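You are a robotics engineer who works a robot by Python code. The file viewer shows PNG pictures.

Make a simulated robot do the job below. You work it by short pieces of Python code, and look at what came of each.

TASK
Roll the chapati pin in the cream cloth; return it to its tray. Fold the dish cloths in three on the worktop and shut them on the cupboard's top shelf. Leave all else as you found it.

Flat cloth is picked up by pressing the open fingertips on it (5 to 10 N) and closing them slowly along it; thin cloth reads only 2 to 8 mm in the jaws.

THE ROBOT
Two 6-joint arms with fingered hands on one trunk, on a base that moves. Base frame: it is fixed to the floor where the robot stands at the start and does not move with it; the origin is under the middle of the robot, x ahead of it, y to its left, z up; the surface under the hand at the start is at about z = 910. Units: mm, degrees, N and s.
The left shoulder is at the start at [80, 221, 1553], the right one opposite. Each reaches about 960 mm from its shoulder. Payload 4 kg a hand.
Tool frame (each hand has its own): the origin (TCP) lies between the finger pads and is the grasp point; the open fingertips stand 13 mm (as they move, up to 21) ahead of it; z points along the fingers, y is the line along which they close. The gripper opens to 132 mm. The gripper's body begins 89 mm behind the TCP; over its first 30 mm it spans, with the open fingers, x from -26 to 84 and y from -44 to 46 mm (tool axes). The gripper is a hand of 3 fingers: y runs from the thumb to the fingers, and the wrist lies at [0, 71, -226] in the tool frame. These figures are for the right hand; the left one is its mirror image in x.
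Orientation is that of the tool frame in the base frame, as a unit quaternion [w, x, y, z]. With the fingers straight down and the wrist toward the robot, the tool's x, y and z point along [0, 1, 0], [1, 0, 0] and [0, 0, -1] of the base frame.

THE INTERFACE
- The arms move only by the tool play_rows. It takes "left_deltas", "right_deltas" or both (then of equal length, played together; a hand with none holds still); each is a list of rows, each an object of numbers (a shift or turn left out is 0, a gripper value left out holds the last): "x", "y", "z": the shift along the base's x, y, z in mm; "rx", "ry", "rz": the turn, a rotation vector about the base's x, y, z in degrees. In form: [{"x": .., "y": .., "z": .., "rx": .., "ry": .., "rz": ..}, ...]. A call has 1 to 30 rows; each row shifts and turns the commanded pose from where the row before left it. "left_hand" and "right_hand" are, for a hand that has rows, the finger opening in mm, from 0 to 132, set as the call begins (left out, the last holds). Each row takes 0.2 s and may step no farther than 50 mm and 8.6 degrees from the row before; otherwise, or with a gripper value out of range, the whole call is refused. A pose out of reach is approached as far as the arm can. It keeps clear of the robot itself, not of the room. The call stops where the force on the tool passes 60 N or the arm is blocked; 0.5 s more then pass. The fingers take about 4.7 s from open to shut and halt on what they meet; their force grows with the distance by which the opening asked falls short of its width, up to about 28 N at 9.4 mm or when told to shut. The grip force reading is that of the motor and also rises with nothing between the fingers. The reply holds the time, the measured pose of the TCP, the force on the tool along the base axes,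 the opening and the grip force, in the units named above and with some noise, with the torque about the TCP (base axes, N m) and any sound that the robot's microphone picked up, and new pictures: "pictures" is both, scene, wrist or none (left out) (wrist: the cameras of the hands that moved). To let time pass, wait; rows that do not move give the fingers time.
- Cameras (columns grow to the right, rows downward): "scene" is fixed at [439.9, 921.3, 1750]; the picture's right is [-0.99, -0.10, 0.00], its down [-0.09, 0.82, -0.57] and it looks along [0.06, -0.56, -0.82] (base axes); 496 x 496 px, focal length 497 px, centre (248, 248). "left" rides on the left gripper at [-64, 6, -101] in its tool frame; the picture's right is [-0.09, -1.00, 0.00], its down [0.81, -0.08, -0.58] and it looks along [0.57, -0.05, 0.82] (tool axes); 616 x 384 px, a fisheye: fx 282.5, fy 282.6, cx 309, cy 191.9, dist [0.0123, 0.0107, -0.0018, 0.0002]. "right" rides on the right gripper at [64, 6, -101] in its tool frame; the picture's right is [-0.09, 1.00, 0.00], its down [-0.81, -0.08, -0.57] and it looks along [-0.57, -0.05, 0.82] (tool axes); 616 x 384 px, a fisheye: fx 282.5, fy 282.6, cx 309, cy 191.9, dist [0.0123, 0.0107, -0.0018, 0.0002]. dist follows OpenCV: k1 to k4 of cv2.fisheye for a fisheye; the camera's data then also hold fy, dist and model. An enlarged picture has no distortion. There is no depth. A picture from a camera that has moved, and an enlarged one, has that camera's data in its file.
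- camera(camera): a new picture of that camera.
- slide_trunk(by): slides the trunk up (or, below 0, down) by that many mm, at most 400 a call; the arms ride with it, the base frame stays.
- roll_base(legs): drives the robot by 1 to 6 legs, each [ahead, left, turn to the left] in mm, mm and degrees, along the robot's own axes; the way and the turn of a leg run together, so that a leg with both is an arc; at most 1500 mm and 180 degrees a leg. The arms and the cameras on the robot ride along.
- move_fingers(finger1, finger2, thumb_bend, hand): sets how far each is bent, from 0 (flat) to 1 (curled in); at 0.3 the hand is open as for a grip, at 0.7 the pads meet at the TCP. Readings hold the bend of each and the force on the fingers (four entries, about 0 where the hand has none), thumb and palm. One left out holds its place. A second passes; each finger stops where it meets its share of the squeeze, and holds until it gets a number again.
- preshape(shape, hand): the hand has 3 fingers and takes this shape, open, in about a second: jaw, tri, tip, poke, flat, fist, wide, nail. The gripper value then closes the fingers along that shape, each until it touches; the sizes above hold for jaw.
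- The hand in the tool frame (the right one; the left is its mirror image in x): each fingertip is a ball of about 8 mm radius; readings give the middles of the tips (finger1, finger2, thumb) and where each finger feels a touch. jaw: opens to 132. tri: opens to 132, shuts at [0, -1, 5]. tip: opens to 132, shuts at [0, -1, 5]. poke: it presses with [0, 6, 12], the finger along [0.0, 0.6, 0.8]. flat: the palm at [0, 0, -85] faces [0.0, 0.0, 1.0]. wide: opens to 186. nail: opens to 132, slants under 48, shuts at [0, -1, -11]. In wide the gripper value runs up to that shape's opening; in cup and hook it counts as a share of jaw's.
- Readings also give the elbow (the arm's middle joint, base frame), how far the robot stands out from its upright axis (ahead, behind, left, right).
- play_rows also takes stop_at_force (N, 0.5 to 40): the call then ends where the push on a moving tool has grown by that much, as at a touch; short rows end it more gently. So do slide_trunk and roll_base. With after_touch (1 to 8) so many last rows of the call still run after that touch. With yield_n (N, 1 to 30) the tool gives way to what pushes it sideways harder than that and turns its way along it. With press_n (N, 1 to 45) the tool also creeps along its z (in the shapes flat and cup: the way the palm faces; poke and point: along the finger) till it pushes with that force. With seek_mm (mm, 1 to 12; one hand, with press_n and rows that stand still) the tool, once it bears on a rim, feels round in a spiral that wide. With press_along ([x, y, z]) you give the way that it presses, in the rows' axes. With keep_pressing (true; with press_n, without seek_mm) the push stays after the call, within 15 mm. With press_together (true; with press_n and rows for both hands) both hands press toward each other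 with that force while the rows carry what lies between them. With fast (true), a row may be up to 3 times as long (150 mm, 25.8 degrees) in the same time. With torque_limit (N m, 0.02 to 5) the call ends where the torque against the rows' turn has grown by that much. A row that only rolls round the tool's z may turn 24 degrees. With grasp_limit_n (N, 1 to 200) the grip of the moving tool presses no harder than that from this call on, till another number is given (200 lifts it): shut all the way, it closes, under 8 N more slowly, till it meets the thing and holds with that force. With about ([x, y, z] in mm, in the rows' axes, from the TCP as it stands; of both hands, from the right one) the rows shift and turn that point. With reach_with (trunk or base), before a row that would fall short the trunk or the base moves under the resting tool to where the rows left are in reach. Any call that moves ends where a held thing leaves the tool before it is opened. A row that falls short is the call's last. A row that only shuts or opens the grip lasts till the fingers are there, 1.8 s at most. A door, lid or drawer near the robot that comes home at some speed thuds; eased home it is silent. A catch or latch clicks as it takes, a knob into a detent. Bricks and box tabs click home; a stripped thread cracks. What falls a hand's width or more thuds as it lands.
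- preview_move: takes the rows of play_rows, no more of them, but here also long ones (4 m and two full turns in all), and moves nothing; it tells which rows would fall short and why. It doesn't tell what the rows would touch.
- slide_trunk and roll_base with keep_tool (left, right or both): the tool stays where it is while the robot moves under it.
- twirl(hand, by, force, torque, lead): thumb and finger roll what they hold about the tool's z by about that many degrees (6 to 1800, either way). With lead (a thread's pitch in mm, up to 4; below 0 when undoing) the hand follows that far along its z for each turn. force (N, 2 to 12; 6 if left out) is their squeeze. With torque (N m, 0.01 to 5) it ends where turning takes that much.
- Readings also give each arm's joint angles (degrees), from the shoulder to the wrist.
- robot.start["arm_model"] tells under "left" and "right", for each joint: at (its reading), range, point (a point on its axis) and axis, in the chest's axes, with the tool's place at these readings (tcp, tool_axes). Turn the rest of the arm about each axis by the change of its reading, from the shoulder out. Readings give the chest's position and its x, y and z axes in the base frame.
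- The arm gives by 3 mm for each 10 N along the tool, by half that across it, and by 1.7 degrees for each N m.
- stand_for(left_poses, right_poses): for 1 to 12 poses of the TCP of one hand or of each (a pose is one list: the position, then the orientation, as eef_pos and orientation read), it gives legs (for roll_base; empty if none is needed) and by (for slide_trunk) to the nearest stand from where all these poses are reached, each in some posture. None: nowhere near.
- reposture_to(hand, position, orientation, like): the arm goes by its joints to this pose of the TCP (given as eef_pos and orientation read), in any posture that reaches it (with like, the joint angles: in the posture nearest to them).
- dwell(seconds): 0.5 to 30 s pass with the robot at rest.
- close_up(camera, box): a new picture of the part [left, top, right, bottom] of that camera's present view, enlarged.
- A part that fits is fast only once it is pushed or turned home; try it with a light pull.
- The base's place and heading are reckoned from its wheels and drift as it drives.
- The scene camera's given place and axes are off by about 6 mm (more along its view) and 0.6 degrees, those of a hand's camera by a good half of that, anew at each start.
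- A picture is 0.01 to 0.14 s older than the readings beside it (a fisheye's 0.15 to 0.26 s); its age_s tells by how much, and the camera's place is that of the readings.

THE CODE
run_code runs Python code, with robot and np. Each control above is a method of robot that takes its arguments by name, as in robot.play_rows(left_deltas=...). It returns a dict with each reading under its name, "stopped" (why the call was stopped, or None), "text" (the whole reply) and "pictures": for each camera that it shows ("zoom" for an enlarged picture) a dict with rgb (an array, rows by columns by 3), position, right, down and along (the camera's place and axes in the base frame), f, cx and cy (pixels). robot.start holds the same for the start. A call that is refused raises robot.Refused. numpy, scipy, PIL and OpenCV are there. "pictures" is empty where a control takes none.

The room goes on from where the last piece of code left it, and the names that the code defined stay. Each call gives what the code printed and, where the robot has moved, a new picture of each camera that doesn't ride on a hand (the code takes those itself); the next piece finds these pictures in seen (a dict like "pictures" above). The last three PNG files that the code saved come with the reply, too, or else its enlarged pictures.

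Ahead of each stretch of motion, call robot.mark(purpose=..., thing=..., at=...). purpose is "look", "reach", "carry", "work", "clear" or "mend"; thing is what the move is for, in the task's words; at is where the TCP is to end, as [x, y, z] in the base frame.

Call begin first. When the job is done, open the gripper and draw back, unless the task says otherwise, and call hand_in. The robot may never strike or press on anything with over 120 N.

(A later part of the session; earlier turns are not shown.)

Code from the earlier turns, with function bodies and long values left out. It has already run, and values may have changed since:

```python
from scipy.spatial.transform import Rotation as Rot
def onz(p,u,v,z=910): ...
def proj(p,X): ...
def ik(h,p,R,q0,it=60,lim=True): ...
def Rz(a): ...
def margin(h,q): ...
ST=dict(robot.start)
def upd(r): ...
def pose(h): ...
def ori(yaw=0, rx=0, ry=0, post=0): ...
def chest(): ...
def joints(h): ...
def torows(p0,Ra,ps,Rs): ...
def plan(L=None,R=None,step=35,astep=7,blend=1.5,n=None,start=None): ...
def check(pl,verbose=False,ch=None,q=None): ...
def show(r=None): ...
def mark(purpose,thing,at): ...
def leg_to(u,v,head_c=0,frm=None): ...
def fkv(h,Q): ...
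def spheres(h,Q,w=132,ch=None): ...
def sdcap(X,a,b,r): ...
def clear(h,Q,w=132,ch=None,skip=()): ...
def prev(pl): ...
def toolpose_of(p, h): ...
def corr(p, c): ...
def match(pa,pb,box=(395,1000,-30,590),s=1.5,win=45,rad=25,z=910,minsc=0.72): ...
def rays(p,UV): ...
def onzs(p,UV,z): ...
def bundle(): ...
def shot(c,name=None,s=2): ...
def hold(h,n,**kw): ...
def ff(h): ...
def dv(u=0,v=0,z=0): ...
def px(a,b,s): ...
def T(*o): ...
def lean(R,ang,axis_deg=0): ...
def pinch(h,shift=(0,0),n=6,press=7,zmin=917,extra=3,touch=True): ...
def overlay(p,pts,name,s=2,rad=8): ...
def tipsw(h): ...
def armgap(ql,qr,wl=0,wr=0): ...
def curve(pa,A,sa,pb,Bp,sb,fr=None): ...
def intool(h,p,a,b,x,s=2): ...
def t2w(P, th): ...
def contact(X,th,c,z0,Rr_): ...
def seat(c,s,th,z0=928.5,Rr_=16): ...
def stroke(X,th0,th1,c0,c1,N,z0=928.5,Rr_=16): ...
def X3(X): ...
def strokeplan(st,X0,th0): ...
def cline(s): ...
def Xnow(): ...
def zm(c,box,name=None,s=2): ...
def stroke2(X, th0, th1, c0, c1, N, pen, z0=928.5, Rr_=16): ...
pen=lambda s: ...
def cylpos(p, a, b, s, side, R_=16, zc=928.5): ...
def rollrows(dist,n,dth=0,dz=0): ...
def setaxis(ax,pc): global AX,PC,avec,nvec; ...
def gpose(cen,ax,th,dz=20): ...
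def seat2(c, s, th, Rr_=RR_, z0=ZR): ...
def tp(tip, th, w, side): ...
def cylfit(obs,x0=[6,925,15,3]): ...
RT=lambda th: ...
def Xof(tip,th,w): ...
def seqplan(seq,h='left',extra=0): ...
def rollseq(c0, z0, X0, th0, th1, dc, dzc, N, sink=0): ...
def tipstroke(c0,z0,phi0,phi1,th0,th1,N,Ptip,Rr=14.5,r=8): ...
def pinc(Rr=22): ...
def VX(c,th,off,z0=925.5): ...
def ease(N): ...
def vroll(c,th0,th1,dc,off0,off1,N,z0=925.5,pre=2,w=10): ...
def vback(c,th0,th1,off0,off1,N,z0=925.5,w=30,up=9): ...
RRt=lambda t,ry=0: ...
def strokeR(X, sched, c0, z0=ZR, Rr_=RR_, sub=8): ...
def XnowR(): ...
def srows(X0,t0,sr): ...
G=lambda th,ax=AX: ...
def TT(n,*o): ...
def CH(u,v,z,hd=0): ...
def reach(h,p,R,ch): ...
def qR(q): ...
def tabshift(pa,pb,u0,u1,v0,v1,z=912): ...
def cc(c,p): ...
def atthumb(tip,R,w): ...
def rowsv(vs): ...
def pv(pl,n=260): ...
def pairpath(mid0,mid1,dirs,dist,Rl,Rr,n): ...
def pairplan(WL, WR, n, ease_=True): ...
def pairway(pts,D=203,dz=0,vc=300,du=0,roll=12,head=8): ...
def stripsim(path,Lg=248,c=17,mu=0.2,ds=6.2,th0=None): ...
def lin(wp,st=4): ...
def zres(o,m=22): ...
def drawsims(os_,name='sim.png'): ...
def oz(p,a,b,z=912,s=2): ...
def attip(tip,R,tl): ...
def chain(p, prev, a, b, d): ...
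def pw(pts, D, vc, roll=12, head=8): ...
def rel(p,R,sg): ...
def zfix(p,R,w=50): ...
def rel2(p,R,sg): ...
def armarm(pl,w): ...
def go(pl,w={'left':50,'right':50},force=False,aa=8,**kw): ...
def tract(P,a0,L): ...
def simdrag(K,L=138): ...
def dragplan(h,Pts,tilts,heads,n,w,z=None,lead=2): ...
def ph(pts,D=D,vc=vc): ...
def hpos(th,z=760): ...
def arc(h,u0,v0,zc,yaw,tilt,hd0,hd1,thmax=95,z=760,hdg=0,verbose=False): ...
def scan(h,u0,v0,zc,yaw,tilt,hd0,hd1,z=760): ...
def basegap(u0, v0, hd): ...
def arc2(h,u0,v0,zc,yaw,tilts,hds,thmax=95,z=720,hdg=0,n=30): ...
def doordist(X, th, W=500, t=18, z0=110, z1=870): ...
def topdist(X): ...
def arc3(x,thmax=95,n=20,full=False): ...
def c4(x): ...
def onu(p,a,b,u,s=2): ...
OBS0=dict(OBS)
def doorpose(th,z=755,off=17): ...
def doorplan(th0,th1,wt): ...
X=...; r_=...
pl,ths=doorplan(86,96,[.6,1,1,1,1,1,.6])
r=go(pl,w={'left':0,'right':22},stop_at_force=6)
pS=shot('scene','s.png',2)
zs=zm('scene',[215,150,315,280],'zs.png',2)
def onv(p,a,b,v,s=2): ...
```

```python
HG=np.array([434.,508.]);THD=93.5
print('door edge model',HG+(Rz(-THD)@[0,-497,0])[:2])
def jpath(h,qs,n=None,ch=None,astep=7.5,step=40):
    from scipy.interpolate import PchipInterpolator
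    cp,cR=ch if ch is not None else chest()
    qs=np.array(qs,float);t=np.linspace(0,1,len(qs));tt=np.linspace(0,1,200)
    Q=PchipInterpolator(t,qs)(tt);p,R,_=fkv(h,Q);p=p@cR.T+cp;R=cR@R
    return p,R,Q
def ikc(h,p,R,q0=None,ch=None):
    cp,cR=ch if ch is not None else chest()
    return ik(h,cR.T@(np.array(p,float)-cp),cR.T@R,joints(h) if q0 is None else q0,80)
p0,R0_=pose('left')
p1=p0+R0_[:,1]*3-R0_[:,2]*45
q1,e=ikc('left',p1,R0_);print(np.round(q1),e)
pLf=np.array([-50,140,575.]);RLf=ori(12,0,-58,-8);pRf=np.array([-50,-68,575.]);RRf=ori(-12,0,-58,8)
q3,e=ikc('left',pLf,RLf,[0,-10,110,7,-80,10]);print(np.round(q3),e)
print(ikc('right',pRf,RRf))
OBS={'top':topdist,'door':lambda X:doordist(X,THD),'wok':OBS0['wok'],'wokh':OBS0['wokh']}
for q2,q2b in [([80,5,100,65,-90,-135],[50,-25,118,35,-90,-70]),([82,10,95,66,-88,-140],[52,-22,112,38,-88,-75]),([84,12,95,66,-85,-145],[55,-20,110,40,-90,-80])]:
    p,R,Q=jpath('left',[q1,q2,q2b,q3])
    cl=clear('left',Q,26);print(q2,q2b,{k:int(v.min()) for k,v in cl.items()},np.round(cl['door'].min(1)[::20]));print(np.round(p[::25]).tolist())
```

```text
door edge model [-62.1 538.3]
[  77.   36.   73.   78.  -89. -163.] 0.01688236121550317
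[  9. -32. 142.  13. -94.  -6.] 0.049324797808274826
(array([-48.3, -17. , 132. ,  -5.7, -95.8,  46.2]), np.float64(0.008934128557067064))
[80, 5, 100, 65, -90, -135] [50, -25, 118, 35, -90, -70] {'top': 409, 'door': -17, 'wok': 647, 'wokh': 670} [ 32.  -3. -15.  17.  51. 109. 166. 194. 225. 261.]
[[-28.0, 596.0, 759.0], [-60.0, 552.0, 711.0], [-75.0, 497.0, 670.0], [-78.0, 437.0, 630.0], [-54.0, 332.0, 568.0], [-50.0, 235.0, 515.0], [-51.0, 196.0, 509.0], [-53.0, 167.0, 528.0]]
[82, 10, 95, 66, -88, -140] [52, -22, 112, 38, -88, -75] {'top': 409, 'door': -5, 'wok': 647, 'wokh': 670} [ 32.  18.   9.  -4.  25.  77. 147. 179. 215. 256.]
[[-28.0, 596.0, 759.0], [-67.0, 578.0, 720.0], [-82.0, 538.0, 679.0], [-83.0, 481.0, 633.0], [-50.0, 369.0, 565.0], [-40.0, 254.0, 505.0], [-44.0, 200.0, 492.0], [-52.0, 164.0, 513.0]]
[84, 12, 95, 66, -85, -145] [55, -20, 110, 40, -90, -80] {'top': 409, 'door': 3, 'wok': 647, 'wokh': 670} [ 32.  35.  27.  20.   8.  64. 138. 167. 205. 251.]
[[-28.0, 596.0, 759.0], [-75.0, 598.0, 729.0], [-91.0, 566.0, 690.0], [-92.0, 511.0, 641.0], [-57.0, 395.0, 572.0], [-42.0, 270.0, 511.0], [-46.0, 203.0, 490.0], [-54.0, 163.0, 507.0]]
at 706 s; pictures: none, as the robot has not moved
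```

```python
THD=93
def both(u,vc,z,t,ch,D=200,roll=6,head=6):
    out=[]
    for h,sg in(('left',1),('right',-1)):
        q,e=ikc(h,(u,vc+sg*D/2,z),ori(sg*roll,0,-t,-sg*head),[0,0,100,0,-70,0],ch)
        X,r_,_,_=spheres(h,q,0,ch);el=X[0,12]
        out.append('%s e%d m%d el%s'%(q.astype(int).tolist(),e,margin(h,q).min(),el.astype(int).tolist()))
    return ' | '.join(out)
for u0 in(-90,-130):
  for zh,zl_ in((1380,990),):
    print('u0',u0,zh,zl_)
    for nm,a,zc in[('green',(660,295,936,40),zh),('over',(400,260,936,40),zh),('grasp',(383,260,917,80),zh),('back',(305,255,945,70),zh),('deep',(730,255,545,60),zl_),('front',(510,255,545,60),zl_)]:
        print(' ',nm,both(*a,CH(u0,165,zc)))
```

```text
u0 -90 1380 990
  green [2, 34, 71, 4, -106, -3] e0 m8 el[231, 395, 1095] | [-22, 43, 55, 3, -98, 21] e0 m16 el[251, 49, 1135]
  over [-1, -3, 126, 4, -115, 2] e41 m0 el[0, 383, 1004] | [-31, 4, 116, 3, -115, 32] e23 m0 el[44, -21, 1009]
  grasp [1, -30, 124, 10, -55, -7] e0 m22 el[-168, 379, 1036] | [-45, -17, 116, -22, -65, 45] e0 m30 el[-68, -112, 1010]
  back [0, -39, 139, 6, -70, -2] e0 m7 el[-224, 386, 1067] | [-54, -22, 130, -19, -84, 50] e0 m16 el[-76, -146, 1018]
  deep [0, 34, 64, 5, -79, -1] e0 m35 el[227, 381, 701] | [-17, 40, 54, 0, -74, 15] e0 m40 el[243, 25, 728]
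  front [0, 0, 113, 5, -93, 0] e0 m21 el[23, 383, 615] | [-27, 6, 105, -3, -92, 24] e0 m22 el[57, -20, 622]
u0 -130 1380 990
  green [2, 42, 57, 3, -100, -3] e0 m14 el[227, 396, 1130] | [-20, 53, 36, 3, -89, 19] e0 m25 el[249, 56, 1189]
  over [-1, 2, 119, 4, -115, 2] e37 m0 el[-1, 382, 1007] | [-28, 9, 110, 3, -115, 29] e16 m0 el[33, -9, 1016]
  grasp [1, -23, 120, 10, -57, -6] e0 m26 el[-169, 381, 1021] | [-39, -13, 112, -19, -63, 39] e0 m34 el[-90, -88, 1005]
  back [0, -32, 136, 6, -74, -1] e0 m10 el[-222, 385, 1043] | [-47, -18, 127, -16, -83, 42] e0 m19 el[-109, -118, 1011]
  deep [0, 42, 49, 6, -72, -2] e0 m42 el[227, 381, 741] | [-16, 51, 34, 0, -64, 14] e0 m32 el[248, 33, 784]
  front [0, 5, 106, 5, -92, 0] e0 m22 el[21, 383, 621] | [-25, 11, 99, -2, -90, 22] e0 m24 el[49, -9, 631]
at 706 s; pictures: none, as the robot has not moved
```

```python
for u0,zh,zl_ in((-100,1430,1030),):
    for nm,a,zc in[('green',(660,295,936,38),zh),('mid',(520,275,936,40),zh),('mid2',(450,265,936,44),zh),('over',(400,260,936,48),zh),('grasp',(383,260,917,80),zh),('back',(320,255,1000,75),zh),('deep',(725,255,545,60),zl_),('deep+',(725,255,600,72),zl_)]:
        print(' ',nm,both(*a,CH(u0,165,zc)))
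pLf=np.array([-25,125,600.]);RLf=ori(6,0,-70,-6);pRf=np.array([-25,-80,600.]);RRf=ori(-6,0,-70,6)
q3,e=ikc('left',pLf,RLf,[0,-10,110,7,-80,10]);print(np.round(q3),e)
for q2,q2b in [([88,10,98,66,-92,-148],[64,-30,122,42,-98,-90]),([88,12,98,68,-96,-150],[66,-26,122,46,-102,-95]),([86,14,96,70,-98,-152],[68,-22,122,52,-106,-105])]:
    p,R,Q=jpath('left',[q1,q2,q2b,q3])
    cl=clear('left',Q,26);print(q2,q2b,{k:int(v.min()) for k,v in cl.items()},np.round(cl['door'].min(1)[::20]));print(np.round(p[::20]).tolist())
```

```text
green [2, 37, 58, 3, -98, -3] e0 m16 el[233, 395, 1156] | [-21, 48, 38, 4, -87, 19] e0 m27 el[261, 54, 1211]
  mid [1, 12, 97, 4, -110, -1] e0 m4 el[95, 386, 1073] | [-25, 20, 86, 3, -105, 25] e0 m9 el[124, 12, 1091]
  mid2 [0, 0, 111, 4, -107, 0] e0 m7 el[13, 383, 1055] | [-29, 7, 102, 1, -105, 28] e0 m9 el[53, -15, 1063]
  over [0, -10, 120, 4, -102, 0] e0 m12 el[-52, 384, 1054] | [-33, -1, 111, 0, -101, 31] e0 m13 el[1, -41, 1054]
  grasp [1, -27, 114, 11, -48, -9] e0 m32 el[-164, 380, 1080] | [-43, -16, 106, -23, -57, 47] e0 m40 el[-73, -105, 1059]
  back [0, -37, 136, 8, -64, -3] e0 m10 el[-221, 384, 1109] | [-51, -21, 127, -21, -78, 48] e0 m19 el[-87, -139, 1067]
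  deep [0, 35, 56, 6, -72, -2] e0 m42 el[223, 381, 746] | [-17, 42, 43, 0, -65, 15] e0 m41 el[243, 27, 779]
  deep+ [0, 28, 70, 7, -67, -3] e0 m47 el[190, 383, 720] | [-18, 34, 60, -3, -63, 16] e0 m51 el[207, 18, 743]
[  1. -35. 141.   7. -77.  -3.] 0.03320331726736168
[88, 10, 98, 66, -92, -148] [64, -30, 122, 42, -98, -90] {'top': 409, 'door': 35, 'wok': 612, 'wokh': 666} [ 36.  47.  55.  45.  59. 130. 210. 221. 232. 266.]
[[-28.0, 596.0, 759.0], [-89.0, 601.0, 733.0], [-120.0, 575.0, 699.0], [-132.0, 530.0, 663.0], [-128.0, 457.0, 622.0], [-111.0, 339.0, 578.0], [-106.0, 232.0, 551.0], [-100.0, 194.0, 540.0], [-83.0, 179.0, 535.0], [-56.0, 162.0, 551.0]]
[88, 12, 98, 68, -96, -150] [66, -26, 122, 46, -102, -95] {'top': 409, 'door': 35, 'wok': 612, 'wokh': 666} [ 36.  45.  56.  49.  65. 118. 185. 203. 221. 262.]
[[-28.0, 596.0, 759.0], [-90.0, 596.0, 738.0], [-124.0, 569.0, 708.0], [-138.0, 524.0, 677.0], [-135.0, 456.0, 641.0], [-117.0, 350.0, 604.0], [-105.0, 251.0, 579.0], [-95.0, 203.0, 566.0], [-79.0, 176.0, 550.0], [-56.0, 157.0, 554.0]]
[86, 14, 96, 70, -98, -152] [68, -22, 122, 52, -106, -105] {'top': 409, 'door': 35, 'wok': 612, 'wokh': 666} [ 36.  37.  42.  38.  63. 105. 165. 187. 210. 257.]
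[[-28.0, 596.0, 759.0], [-82.0, 591.0, 739.0], [-113.0, 563.0, 711.0], [-128.0, 518.0, 683.0], [-131.0, 453.0, 653.0], [-121.0, 354.0, 624.0], [-111.0, 261.0, 609.0], [-99.0, 206.0, 599.0], [-77.0, 168.0, 576.0], [-55.0, 147.0, 563.0]]
at 706 s; pictures: none, as the robot has not moved
```

```python
p0,R0_=pose('left')
ps_=np.array([p0+R0_[:,1]*a-R0_[:,2]*b for a,b in[(0.5,0),(1,0),(1.5,0),(2,0),(2.5,2),(3,10),(3,26),(3,45)]]);Rs=np.array([R0_]*len(ps_))
pl={'left':dict(ps=ps_,Rs=Rs,rows=torows(p0,R0_,ps_,Rs))}
mark('clear','cupboard door handle',ps_[-1])
r=go(pl,w={'left':28,'right':22},lh=28)
pL2=shot('left','l.png',2);pS=shot('scene','s.png',2)
```

```text
left rows 8 maxerr 0.1 margin [30. 88. 68. 86. 26.  9.] qend [  77.   36.   73.   78.  -89. -163.] dq 3 minelbow z 713 minwrist z 797
left {'top': 381, 'door': 3, 'wok': 780, 'wokh': 759}
arm-arm 413 (np.int64(3), np.int64(14), np.int64(14))
left [-28.5 596.2 759.3] z [0.63, -0.76, -0.17] y [-0.75, -0.65, 0.1] F [-0.3  0.1  0.3] w 27.5 gf 0.1 q [  77.   36.   74.   78.  -90. -162.]
right [  17.1 -279.7  669.9] z [0.94, -0.01, -0.34] y [0.33, -0.21, 0.92] F [ 0.9 -2.  -4.9] w 22.6 gf 0.1 q [  1. -22. 147.   8. -94.   9.]
t 708.5 chest [-445.   -66.9 1012.1] {}
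at 709 s; pictures: scene, l.png, s.png
```

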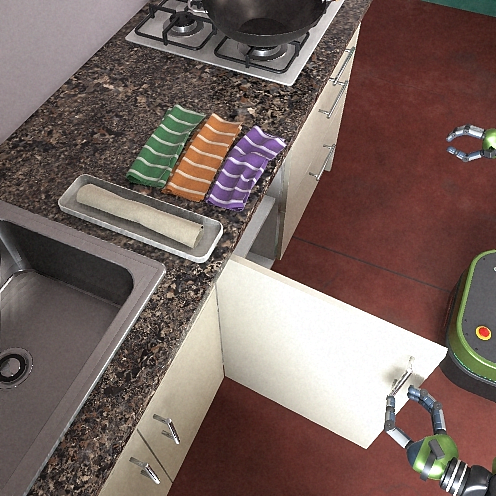

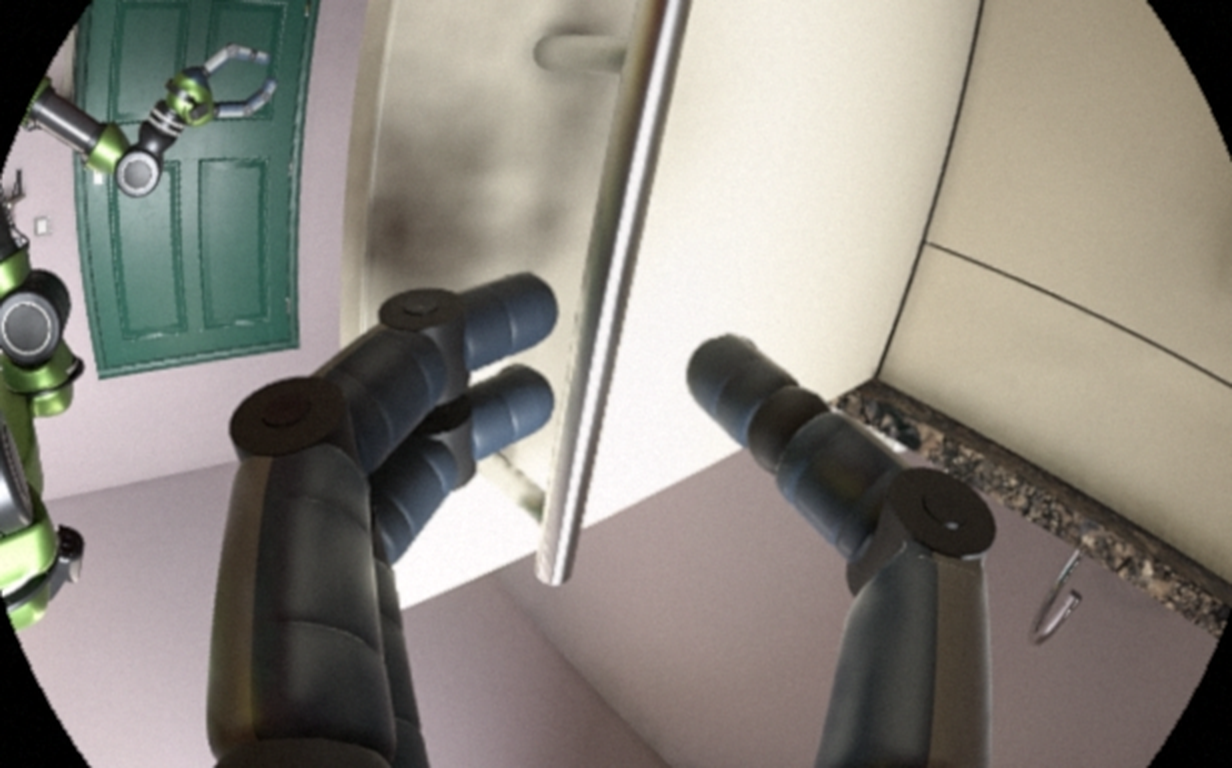

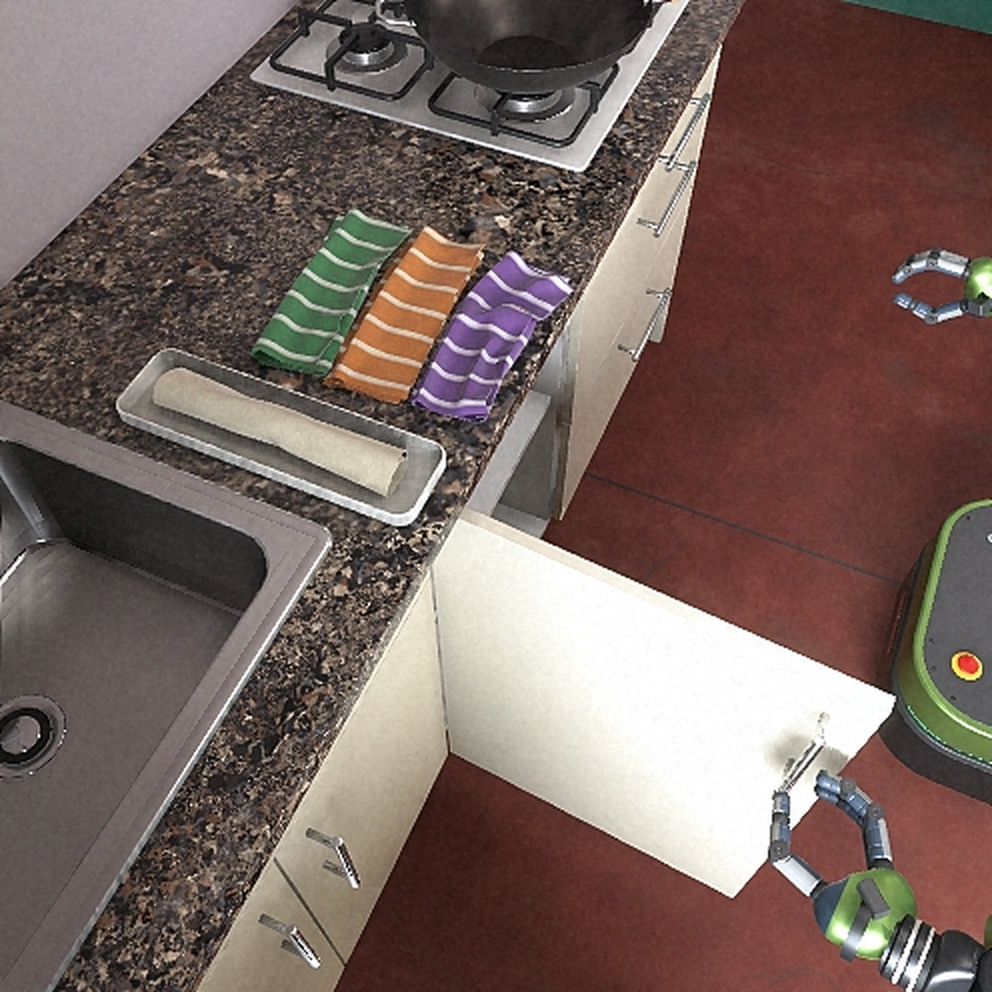

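```python
def resample(p,R,n=None,step=42,astep=7.8,ease=True):
    d=np.linalg.norm(np.diff(p,axis=0),axis=1)/step
    a=np.degrees(Rot.from_matrix(R[1:]@R[:-1].transpose(0,2,1)).magnitude())/astep
    s=np.r_[0,np.cumsum(np.maximum(d,a))]
    N=n or int(np.ceil(s[-1]+1.6));w=np.array([.4,.8]+[1]*(N-4)+[.8,.4]);f=np.cumsum(w)/w.sum()*s[-1]
    from scipy.spatial.transform import Slerp
    s=s+np.arange(len(s))*1e-9;f=np.clip(f,0,s[-1])
    return np.stack([np.interp(f,s,p[:,k]) for k in range(3)],1),Slerp(s,Rot.from_matrix(R))(f).as_matrix()
p,R,Q=jpath('left',[joints('left'),[86,14,96,70,-98,-152],[68,-22,122,52,-106,-105],q3])
p0,R0_=pose('left');p=p+(p0-p[0])*np.linspace(1,0,len(p))[:,None]
ps_,Rs=resample(p,R);N=len(ps_)
pl={'left':dict(ps=ps_,Rs=Rs,rows=torows(p0,R0_,ps_,Rs))}
pl.update(plan(R=[(pRf,RRf,20)],n=N,blend=4))
mark('reach','purple dish cloth',ps_[-1])
r=go(pl,w={'left':26,'right':22},lh=22)
if r is not None:
    pL=shot('left','l.png',2);pR=shot('right','r.png',2)
```

```text
left rows 22 maxerr 0.1 margin [21. 31.  6. 86.  9.  9.] qend [  1. -35. 141.   7. -77.  -3.] dq 17 minelbow z 635 minwrist z 667
right rows 22 maxerr 0.2 margin [ 57.  41.   1. 147.  21. 128.] qend [-50. -19. 132. -17. -87.  44.] dq 3 minelbow z 645 minwrist z 743
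left {'top': 426, 'door': 34, 'wok': 612, 'wokh': 666}
right {'top': 398, 'door': 524, 'wok': 505, 'wokh': 425}
arm-arm 55 (np.int64(21), np.int64(6), np.int64(6))
["left hand would fall short: row 16, 17, 18, 19, 20, 21, 22 (row 16: the arm would meet the robot's body; short by 13.0 mm and 5.0 degrees; another posture of the arm reaches the last pose; with reach_with the robot looks for a place from which the rows are in "]
NOT RUN
at 709 s; pictures: scene
```

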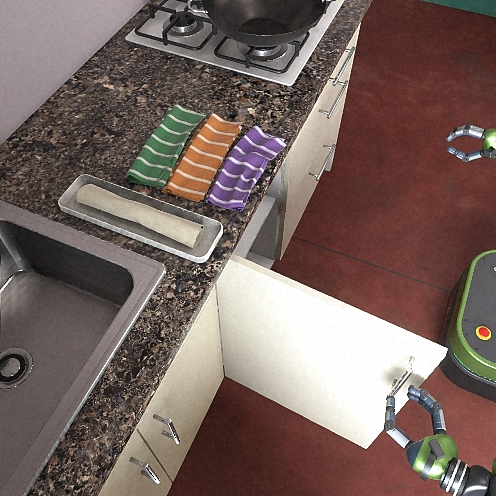

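```python
def mk(qs):
    p,R,Q=jpath('left',[joints('left')]+qs)
    p0,R0_=pose('left');p=p+(p0-p[0])*np.linspace(1,0,len(p))[:,None]
    ps_,Rs=resample(p,R);return {'left':dict(ps=ps_,Rs=Rs,rows=torows(p0,R0_,ps_,Rs))},Q
for uf in(-25,0,25):
  q3,e=ikc('left',(uf,125,600),RLf,[0,-10,110,7,-80,10])
  for mid in([[86,14,96,70,-98,-152],[68,-16,122,54,-108,-110],[35,-18,125,30,-100,-55]],[[86,14,96,70,-98,-152],[70,-14,122,58,-110,-115],[38,-14,124,34,-104,-62]]):
    pl,Q=mk(mid+[q3]);cl=clear('left',Q,26)
    print(uf,np.round(q3),mid[1:],int(cl['door'].min()),len(pl['left']['rows']),pv(pl,120))
```

```text
["left hand would fall short: row 21, 22, 23 (row 21: the arm would meet the robot's body; short by 22.0 mm and 7.0 degree"]
-25 [  1. -35. 141.   7. -77.  -3.] [[68, -16, 122, 54, -108, -110], [35, -18, 125, 30, -100, -55]] 32 23 False
-25 [  1. -35. 141.   7. -77.  -3.] [[70, -14, 122, 58, -110, -115], [38, -14, 124, 34, -104, -62]] 32 23 True
0 [  1. -30. 139.   7. -79.  -2.] [[68, -16, 122, 54, -108, -110], [35, -18, 125, 30, -100, -55]] 32 23 True
0 [  1. -30. 139.   7. -79.  -2.] [[70, -14, 122, 58, -110, -115], [38, -14, 124, 34, -104, -62]] 32 23 True
25 [  1. -26. 136.   7. -81.  -2.] [[68, -16, 122, 54, -108, -110], [35, -18, 125, 30, -100, -55]] 32 23 True
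25 [  1. -26. 136.   7. -81.  -2.] [[70, -14, 122, 58, -110, -115], [38, -14, 124, 34, -104, -62]] 32 23 True
at 709 s; pictures: scene
```

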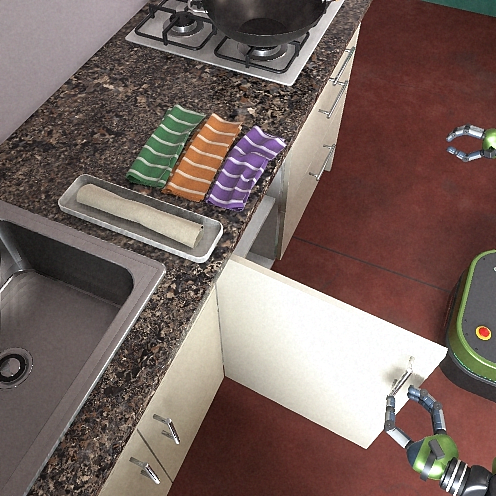

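```python
pLf=np.array([-3,118,600.]);pRf=np.array([-3,-84,600.])
q3,e=ikc('left',pLf,RLf,[0,-10,110,7,-80,10])
pl,Q=mk([[86,14,96,70,-98,-152],[70,-14,122,58,-110,-115],[38,-14,124,34,-104,-62],q3]);N=len(pl['left']['rows'])
pl.update(plan(R=[(pRf,RRf,20)],n=N,blend=4))
mark('reach','purple dish cloth',pLf)
r=go(pl,w={'left':26,'right':22},lh=22)
if r is not None:
    pL=shot('left','l.png',2);pR=shot('right','r.png',2)
```

```text
left rows 23 maxerr 0.1 margin [21. 35.  8. 87.  5.  9.] qend [ -1. -31. 139.   6. -79.  -0.] dq 14 minelbow z 636 minwrist z 704
right rows 23 maxerr 0.2 margin [ 62.  43.   1. 149.  21. 132.] qend [-45. -17. 130. -15. -87.  40.] dq 3 minelbow z 643 minwrist z 743
left {'top': 426, 'door': 33, 'wok': 594, 'wokh': 648}
right {'top': 398, 'door': 526, 'wok': 505, 'wokh': 425}
arm-arm 52 (np.int64(22), np.int64(6), np.int64(6))
left [ -3.5 117.6 599.6] z [0.93, -0.1, -0.34] y [0.35, 0.06, 0.93] F [-2.5 -2.6  2.3] w 21.2 gf 0.2 q [ -2. -31. 140.   6. -78.  -0.]
right [ -2.4 -85.  599.5] z [0.94, 0.09, -0.34] y [0.35, -0.08, 0.94] F [ 0.4 -3.  -4.6] w 22.6 gf 0.1 q [-45. -18. 131. -15. -86.  40.]
t 714.5 chest [-445.5  -68.3 1012.1] {}
at 715 s; pictures: scene, l.png, r.png
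```

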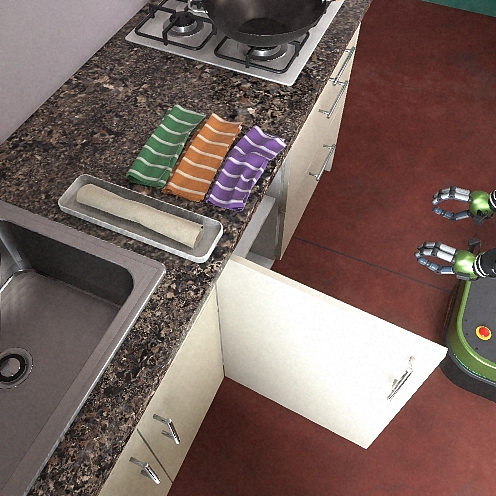

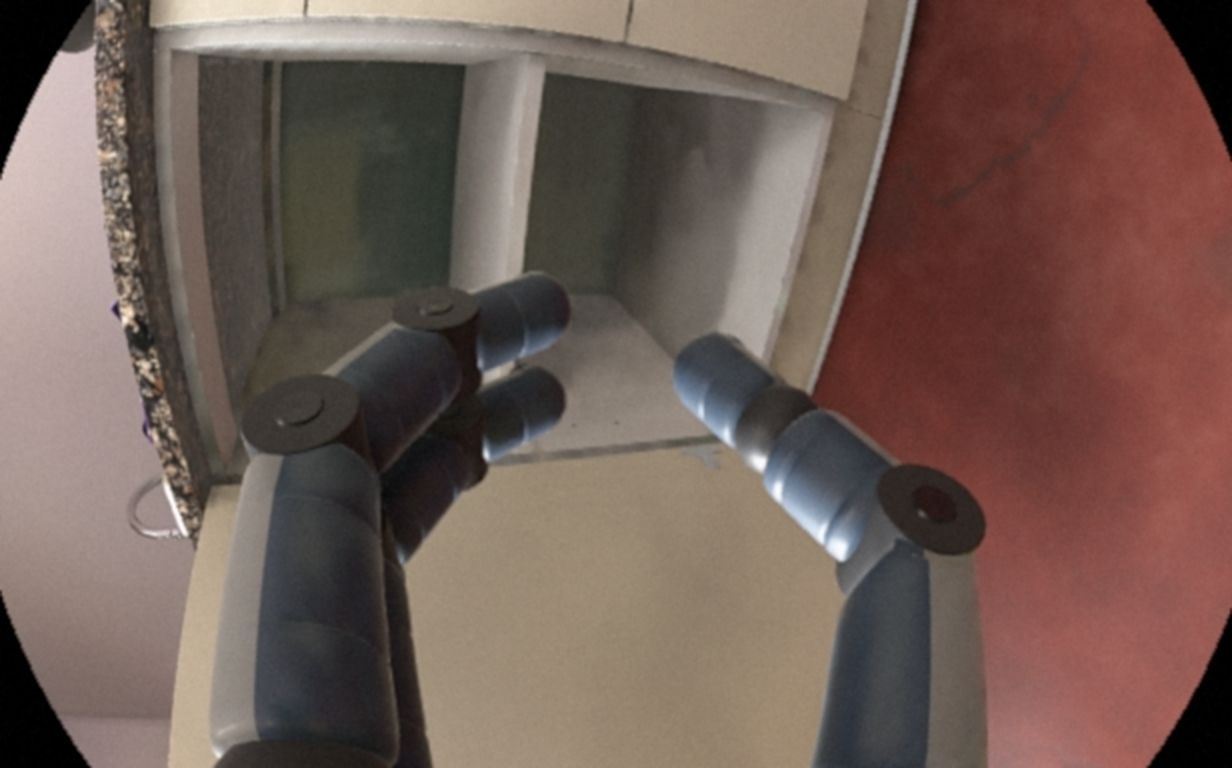

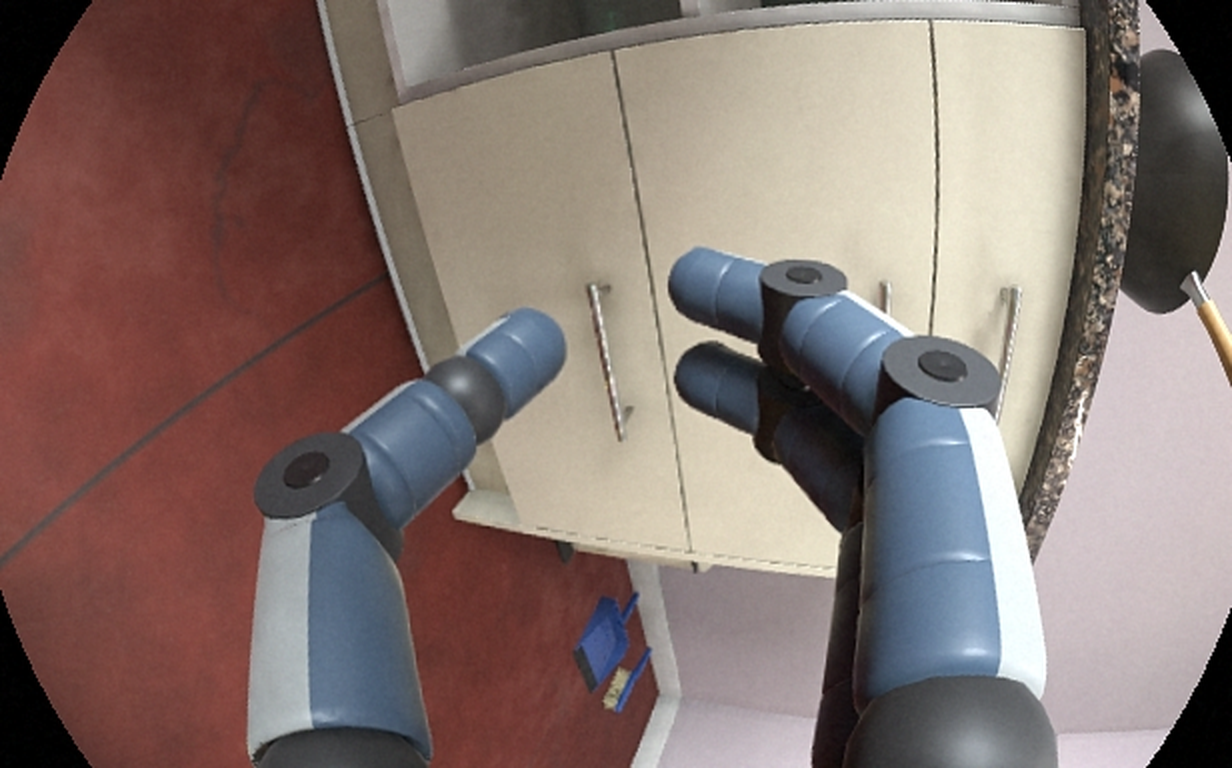

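```python
zl0=zm('left',[60,0,440,270],'zl0.png',2);pLa=pL
leg=leg_to(-115,163,0);print(leg)
mark('reach','purple dish cloth',(327,349,600))
r=upd(robot.roll_base(legs=[leg]));show(r);print(r['stopped'])
pS=shot('scene');pLb=shot('left','l.png',2);pRb=shot('right','r.png',2)
```

```text
[331.3, 229.7, 0.7]
left [323.1 353.5 599.8] z [0.94, -0.09, -0.34] y [0.35, 0.07, 0.93] F [-2.3 -2.9  2.5] w 21.2 gf 0.1 q [ -2. -31. 140.   6. -79.  -0.]
right [326.9 151.5 599. ] z [0.93, 0.12, -0.34] y [0.35, -0.06, 0.93] F [ 0.5 -2.6 -4.3] w 22.6 gf 0.0 q [-45. -18. 131. -15. -86.  39.]
t 717.5 chest [-116.3  161.2 1012.1] {}
None
at 717 s; pictures: scene, zl0.png, l.png, r.png
```

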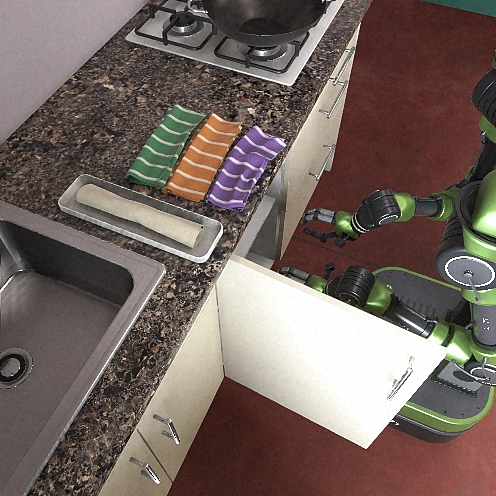

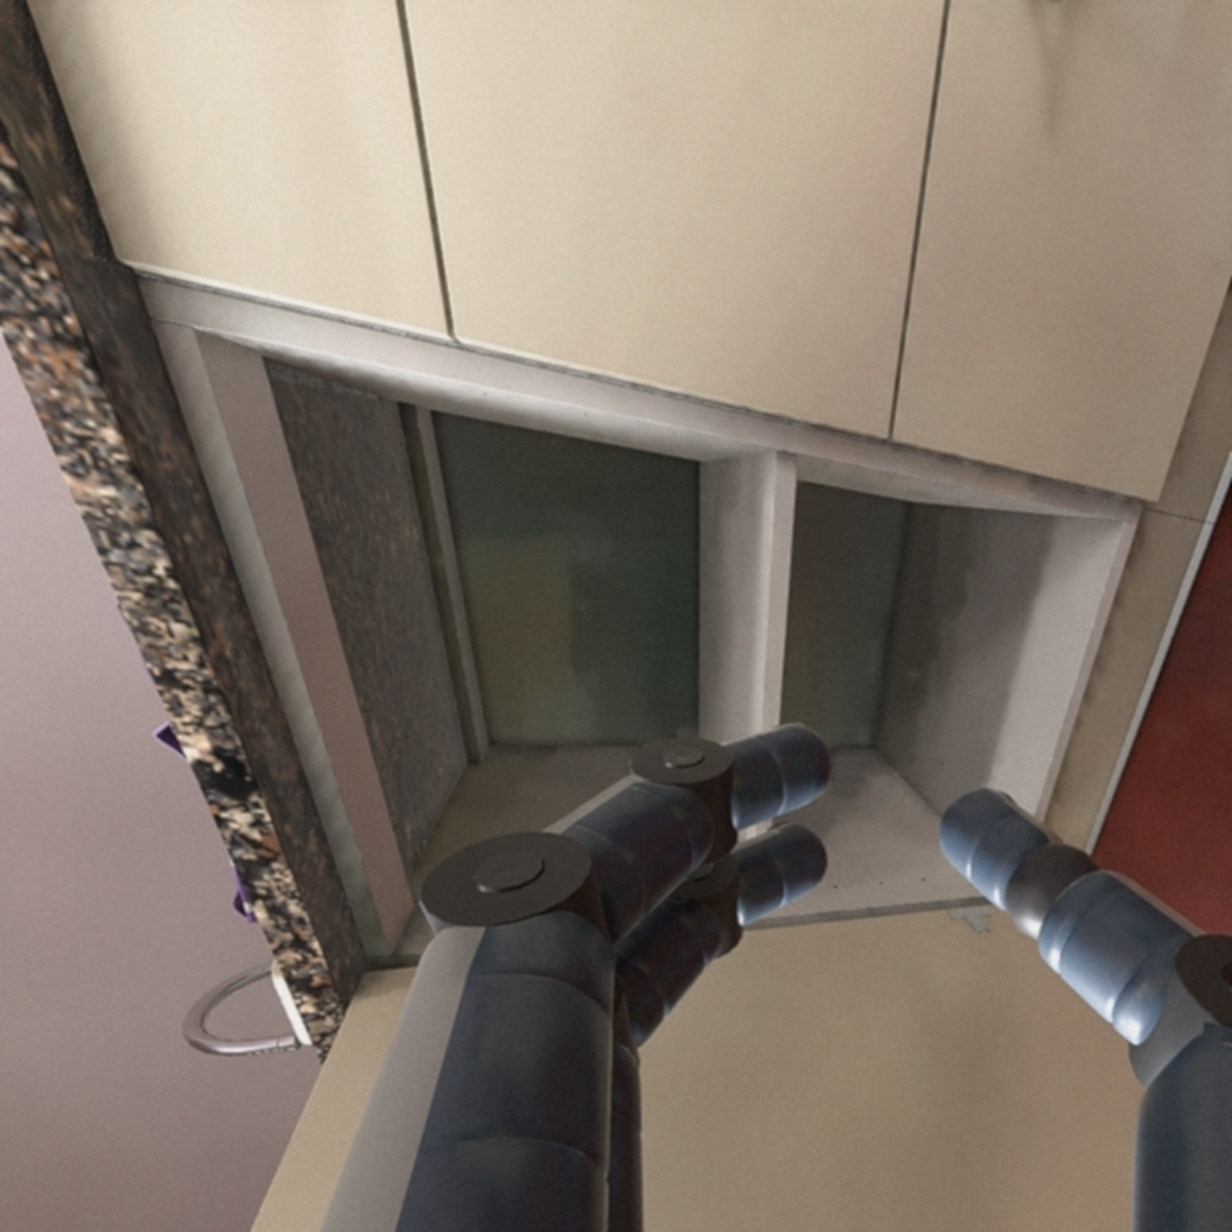

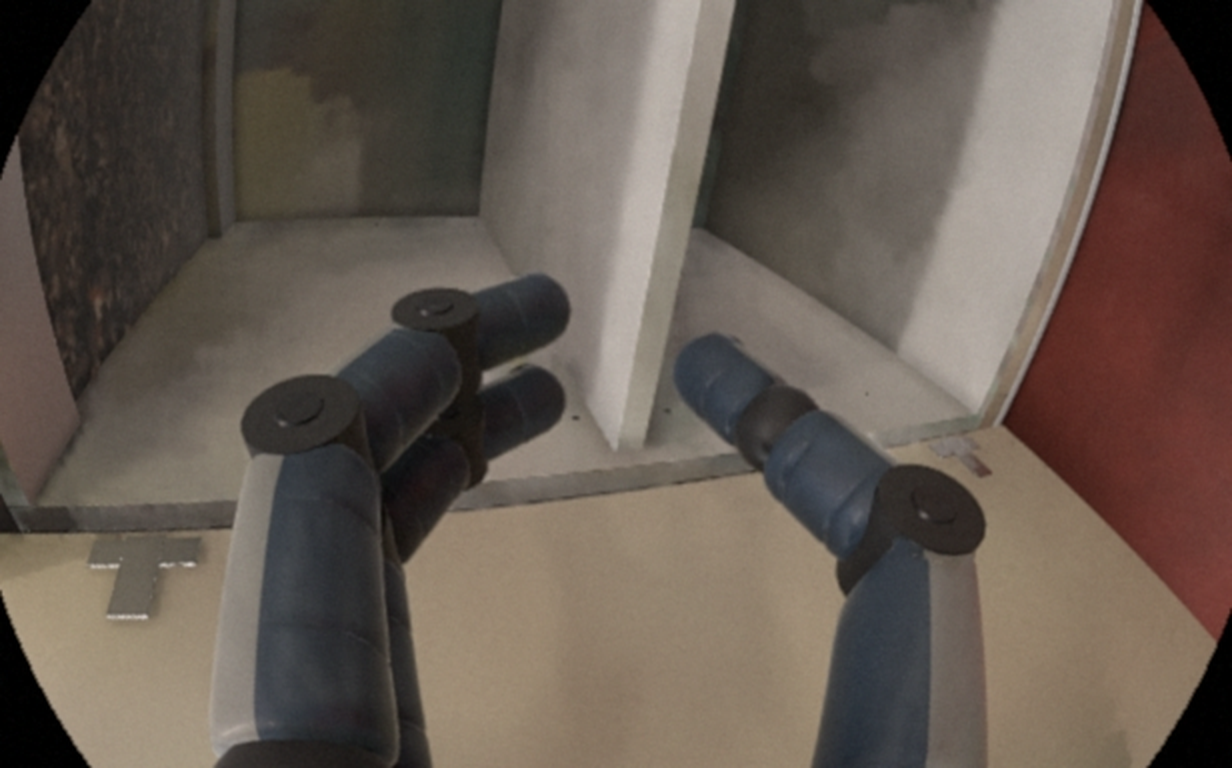

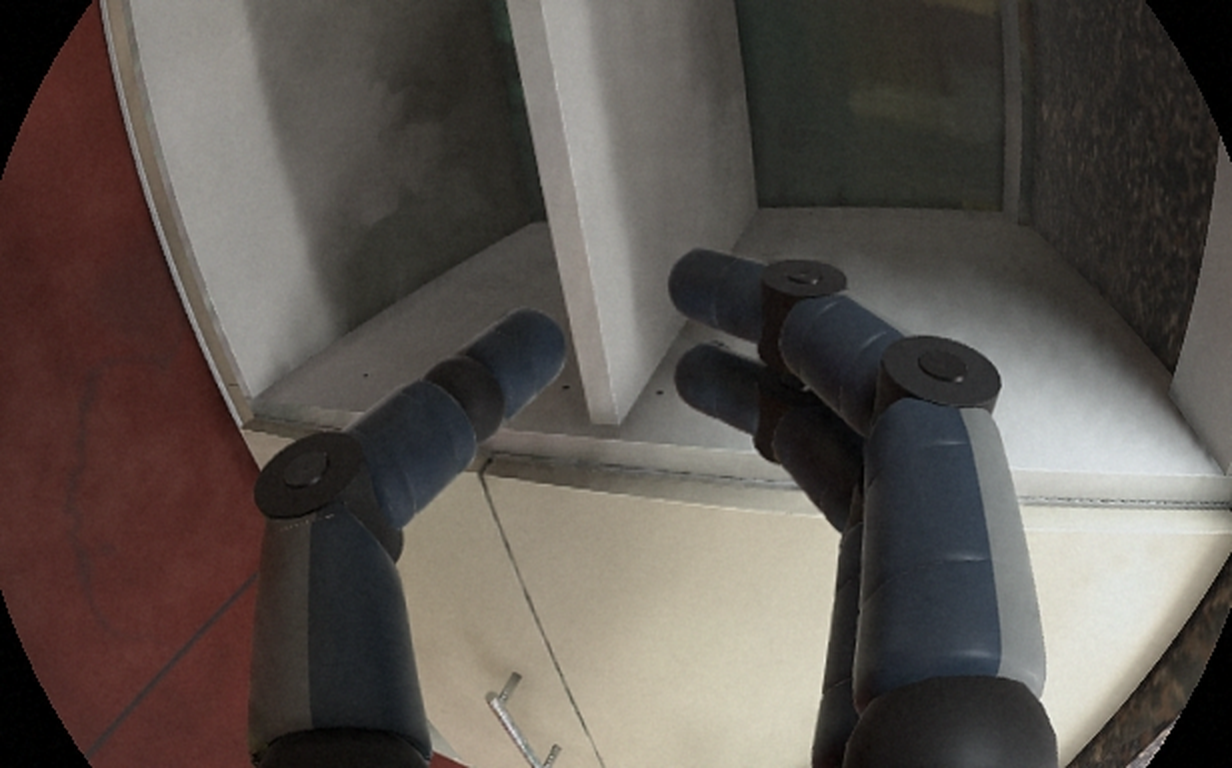

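```python
zq=zm('scene',[255,180,345,270],'zs.png',2)
print(np.round(proj(zq,tipsw('right'))*2))
zr=zm('right',[250,150,380,260],'zr.png',2)
TT('shelf R corner',(pRb,620,424,2),(zs,573,367,2))
TT('shelf R corner',(pRb,620,424,2),(zl0,777,452,2))
print(np.round(onv(pRb,620,424,33)),np.round(onv(pRb,757,208,33)),np.round(onv(pRb,1222,476,33)),np.round(onv(pRb,1170,395,33)))
for v_ in(485,490,495): print(np.round(onv(pLb,615,450,v_)),np.round(onv(pLb,479,218,v_)),np.round(onv(pLb,33,505,v_)),np.round(onv(pLb,80,425,v_)))
```

```text
[[512. 480.]
 [534. 419.]
 [559. 557.]]
shelf R corner [466.5  33.5 526.1] [0.2 0.2]
shelf R corner [473.5  29.  521.7] [0.8 0.8]
[467.  33. 526.] [1015.   33.  522.] [452.  33. 860.] [533.  33. 865.]
[459. 485. 526.] [956. 485. 530.] [445. 485. 854.] [517. 485. 853.]
[465. 490. 523.] [975. 490. 527.] [451. 490. 859.] [524. 490. 859.]
[471. 495. 520.] [994. 495. 524.] [456. 495. 865.] [532. 495. 864.]
at 717 s; pictures: zs.png, zr.png
```

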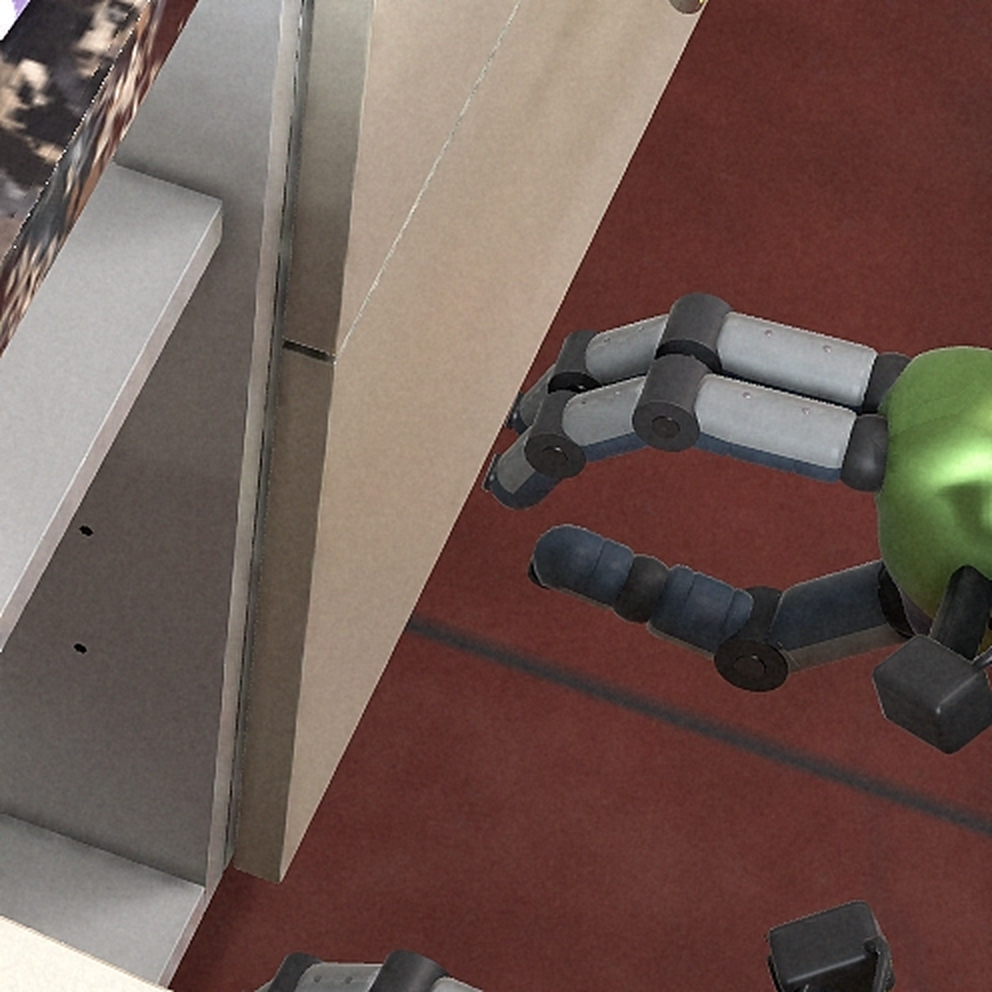

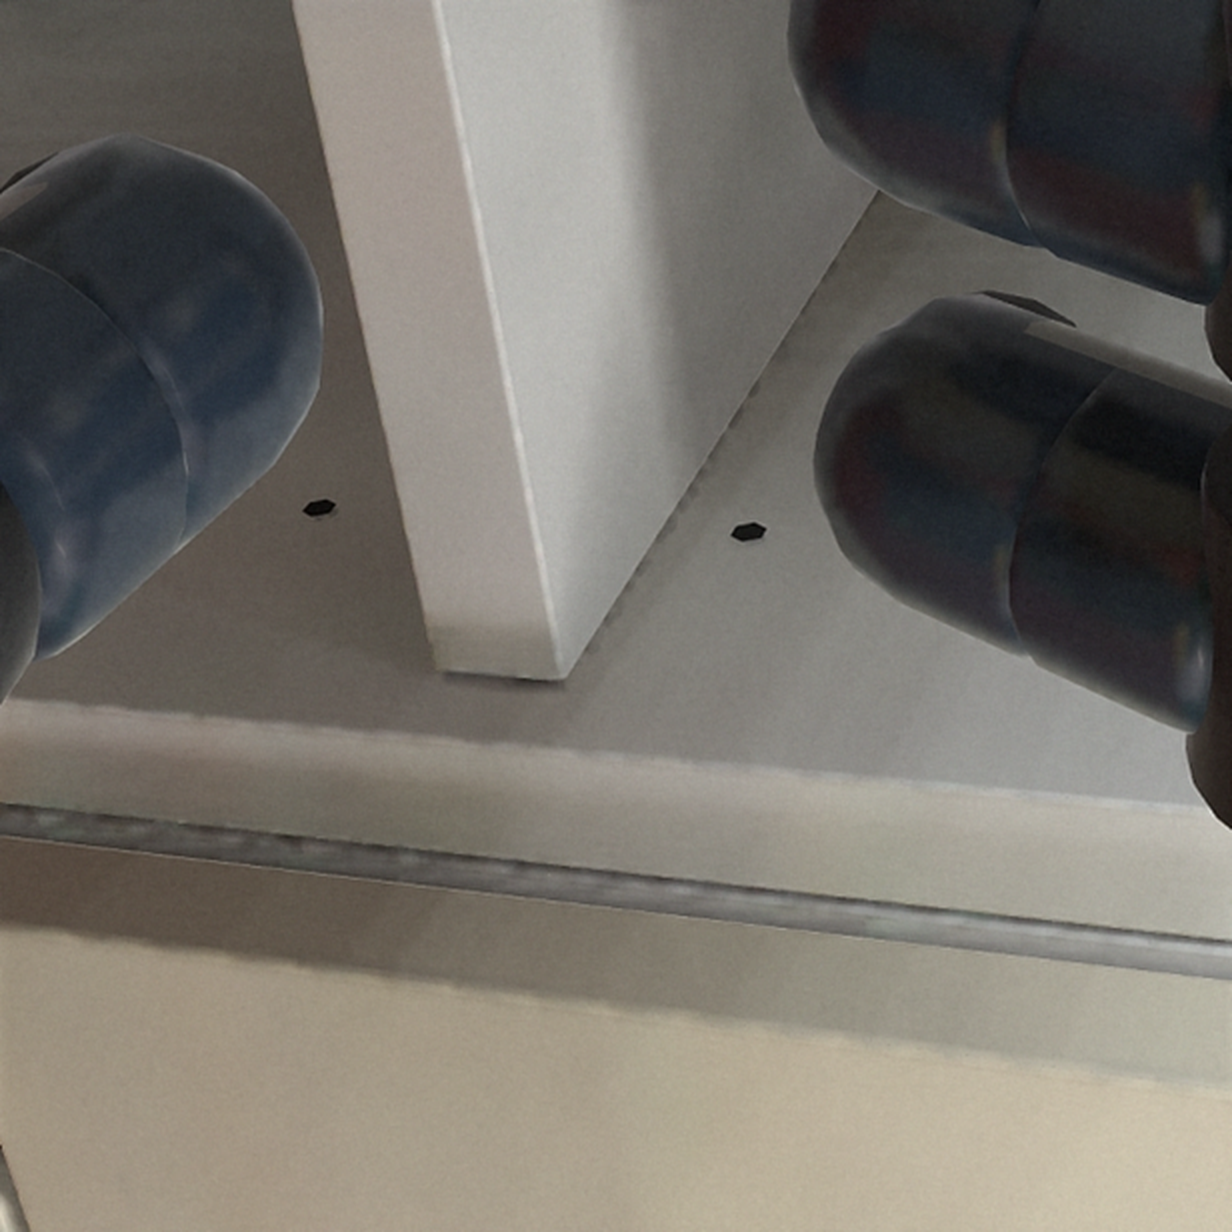

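```python
SCOFF=np.array([2.1,8.2,0]);ZS=524.
def boxd(X,lo,hi):
    lo=np.array(lo,float);hi=np.array(hi,float);q=np.abs(X-(lo+hi)/2)-(hi-lo)/2
    return np.linalg.norm(np.maximum(q,0),axis=-1)+np.minimum(q.max(-1),0)
OBS={'top':lambda X:boxd(X,(392,-700,872),(1020,1500,912)),'rail':lambda X:boxd(X,(450,0,858),(535,520,880)),
     'shelf':lambda X:boxd(X,(467,30,ZS-18),(1000,495,ZS)),'wallR':lambda X:boxd(X,(432,-600,150),(1000,32,875)),'wallL':lambda X:boxd(X,(435,489,150),(1000,1200,875)),
     'door':lambda X:doordist(X,THD),'wok':OBS0['wok'],'wokh':OBS0['wokh'],'hob':OBS0['hob'],'tray':OBS0['tray']}
for dz in(0,150,250,300,400):
    cp,cR=chest();ch=(cp+[0,0,dz],cR)
    print(dz,[min((int(v.min()),k) for k,v in clear(h,joints(h),22,ch).items()) for h in('left','right')])
mark('reach','purple dish cloth',(323,353,1000))
r=upd(robot.slide_trunk(by=400));show(r)
pS=shot('scene');z=zm('scene',[190,105,320,225],'s.png',2);pL=shot('left','l.png',2);pR=shot('right','r.png',2)
```

```text
0 [(57, 'door'), (133, 'wallR')]
150 [(59, 'door'), (100, 'top')]
250 [(51, 'top'), (47, 'top')]
300 [(51, 'top'), (47, 'top')]
400 [(93, 'top'), (90, 'top')]
left [323.2 353.3 999.3] z [0.94, -0.09, -0.34] y [0.35, 0.07, 0.93] F [-2.5 -2.4  1.7] w 21.2 gf 0.1 q [ -2. -31. 140.   6. -78.  -0.]
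right [327.2 151.2 998.4] z [0.93, 0.12, -0.34] y [0.35, -0.06, 0.93] F [ 0.8 -3.  -4.6] w 22.6 gf 0.1 q [-45. -18. 131. -15. -86.  39.]
t 722.8 chest [-116.   161.2 1412. ] {}
at 723 s; pictures: scene, s.png, l.png, r.png
```

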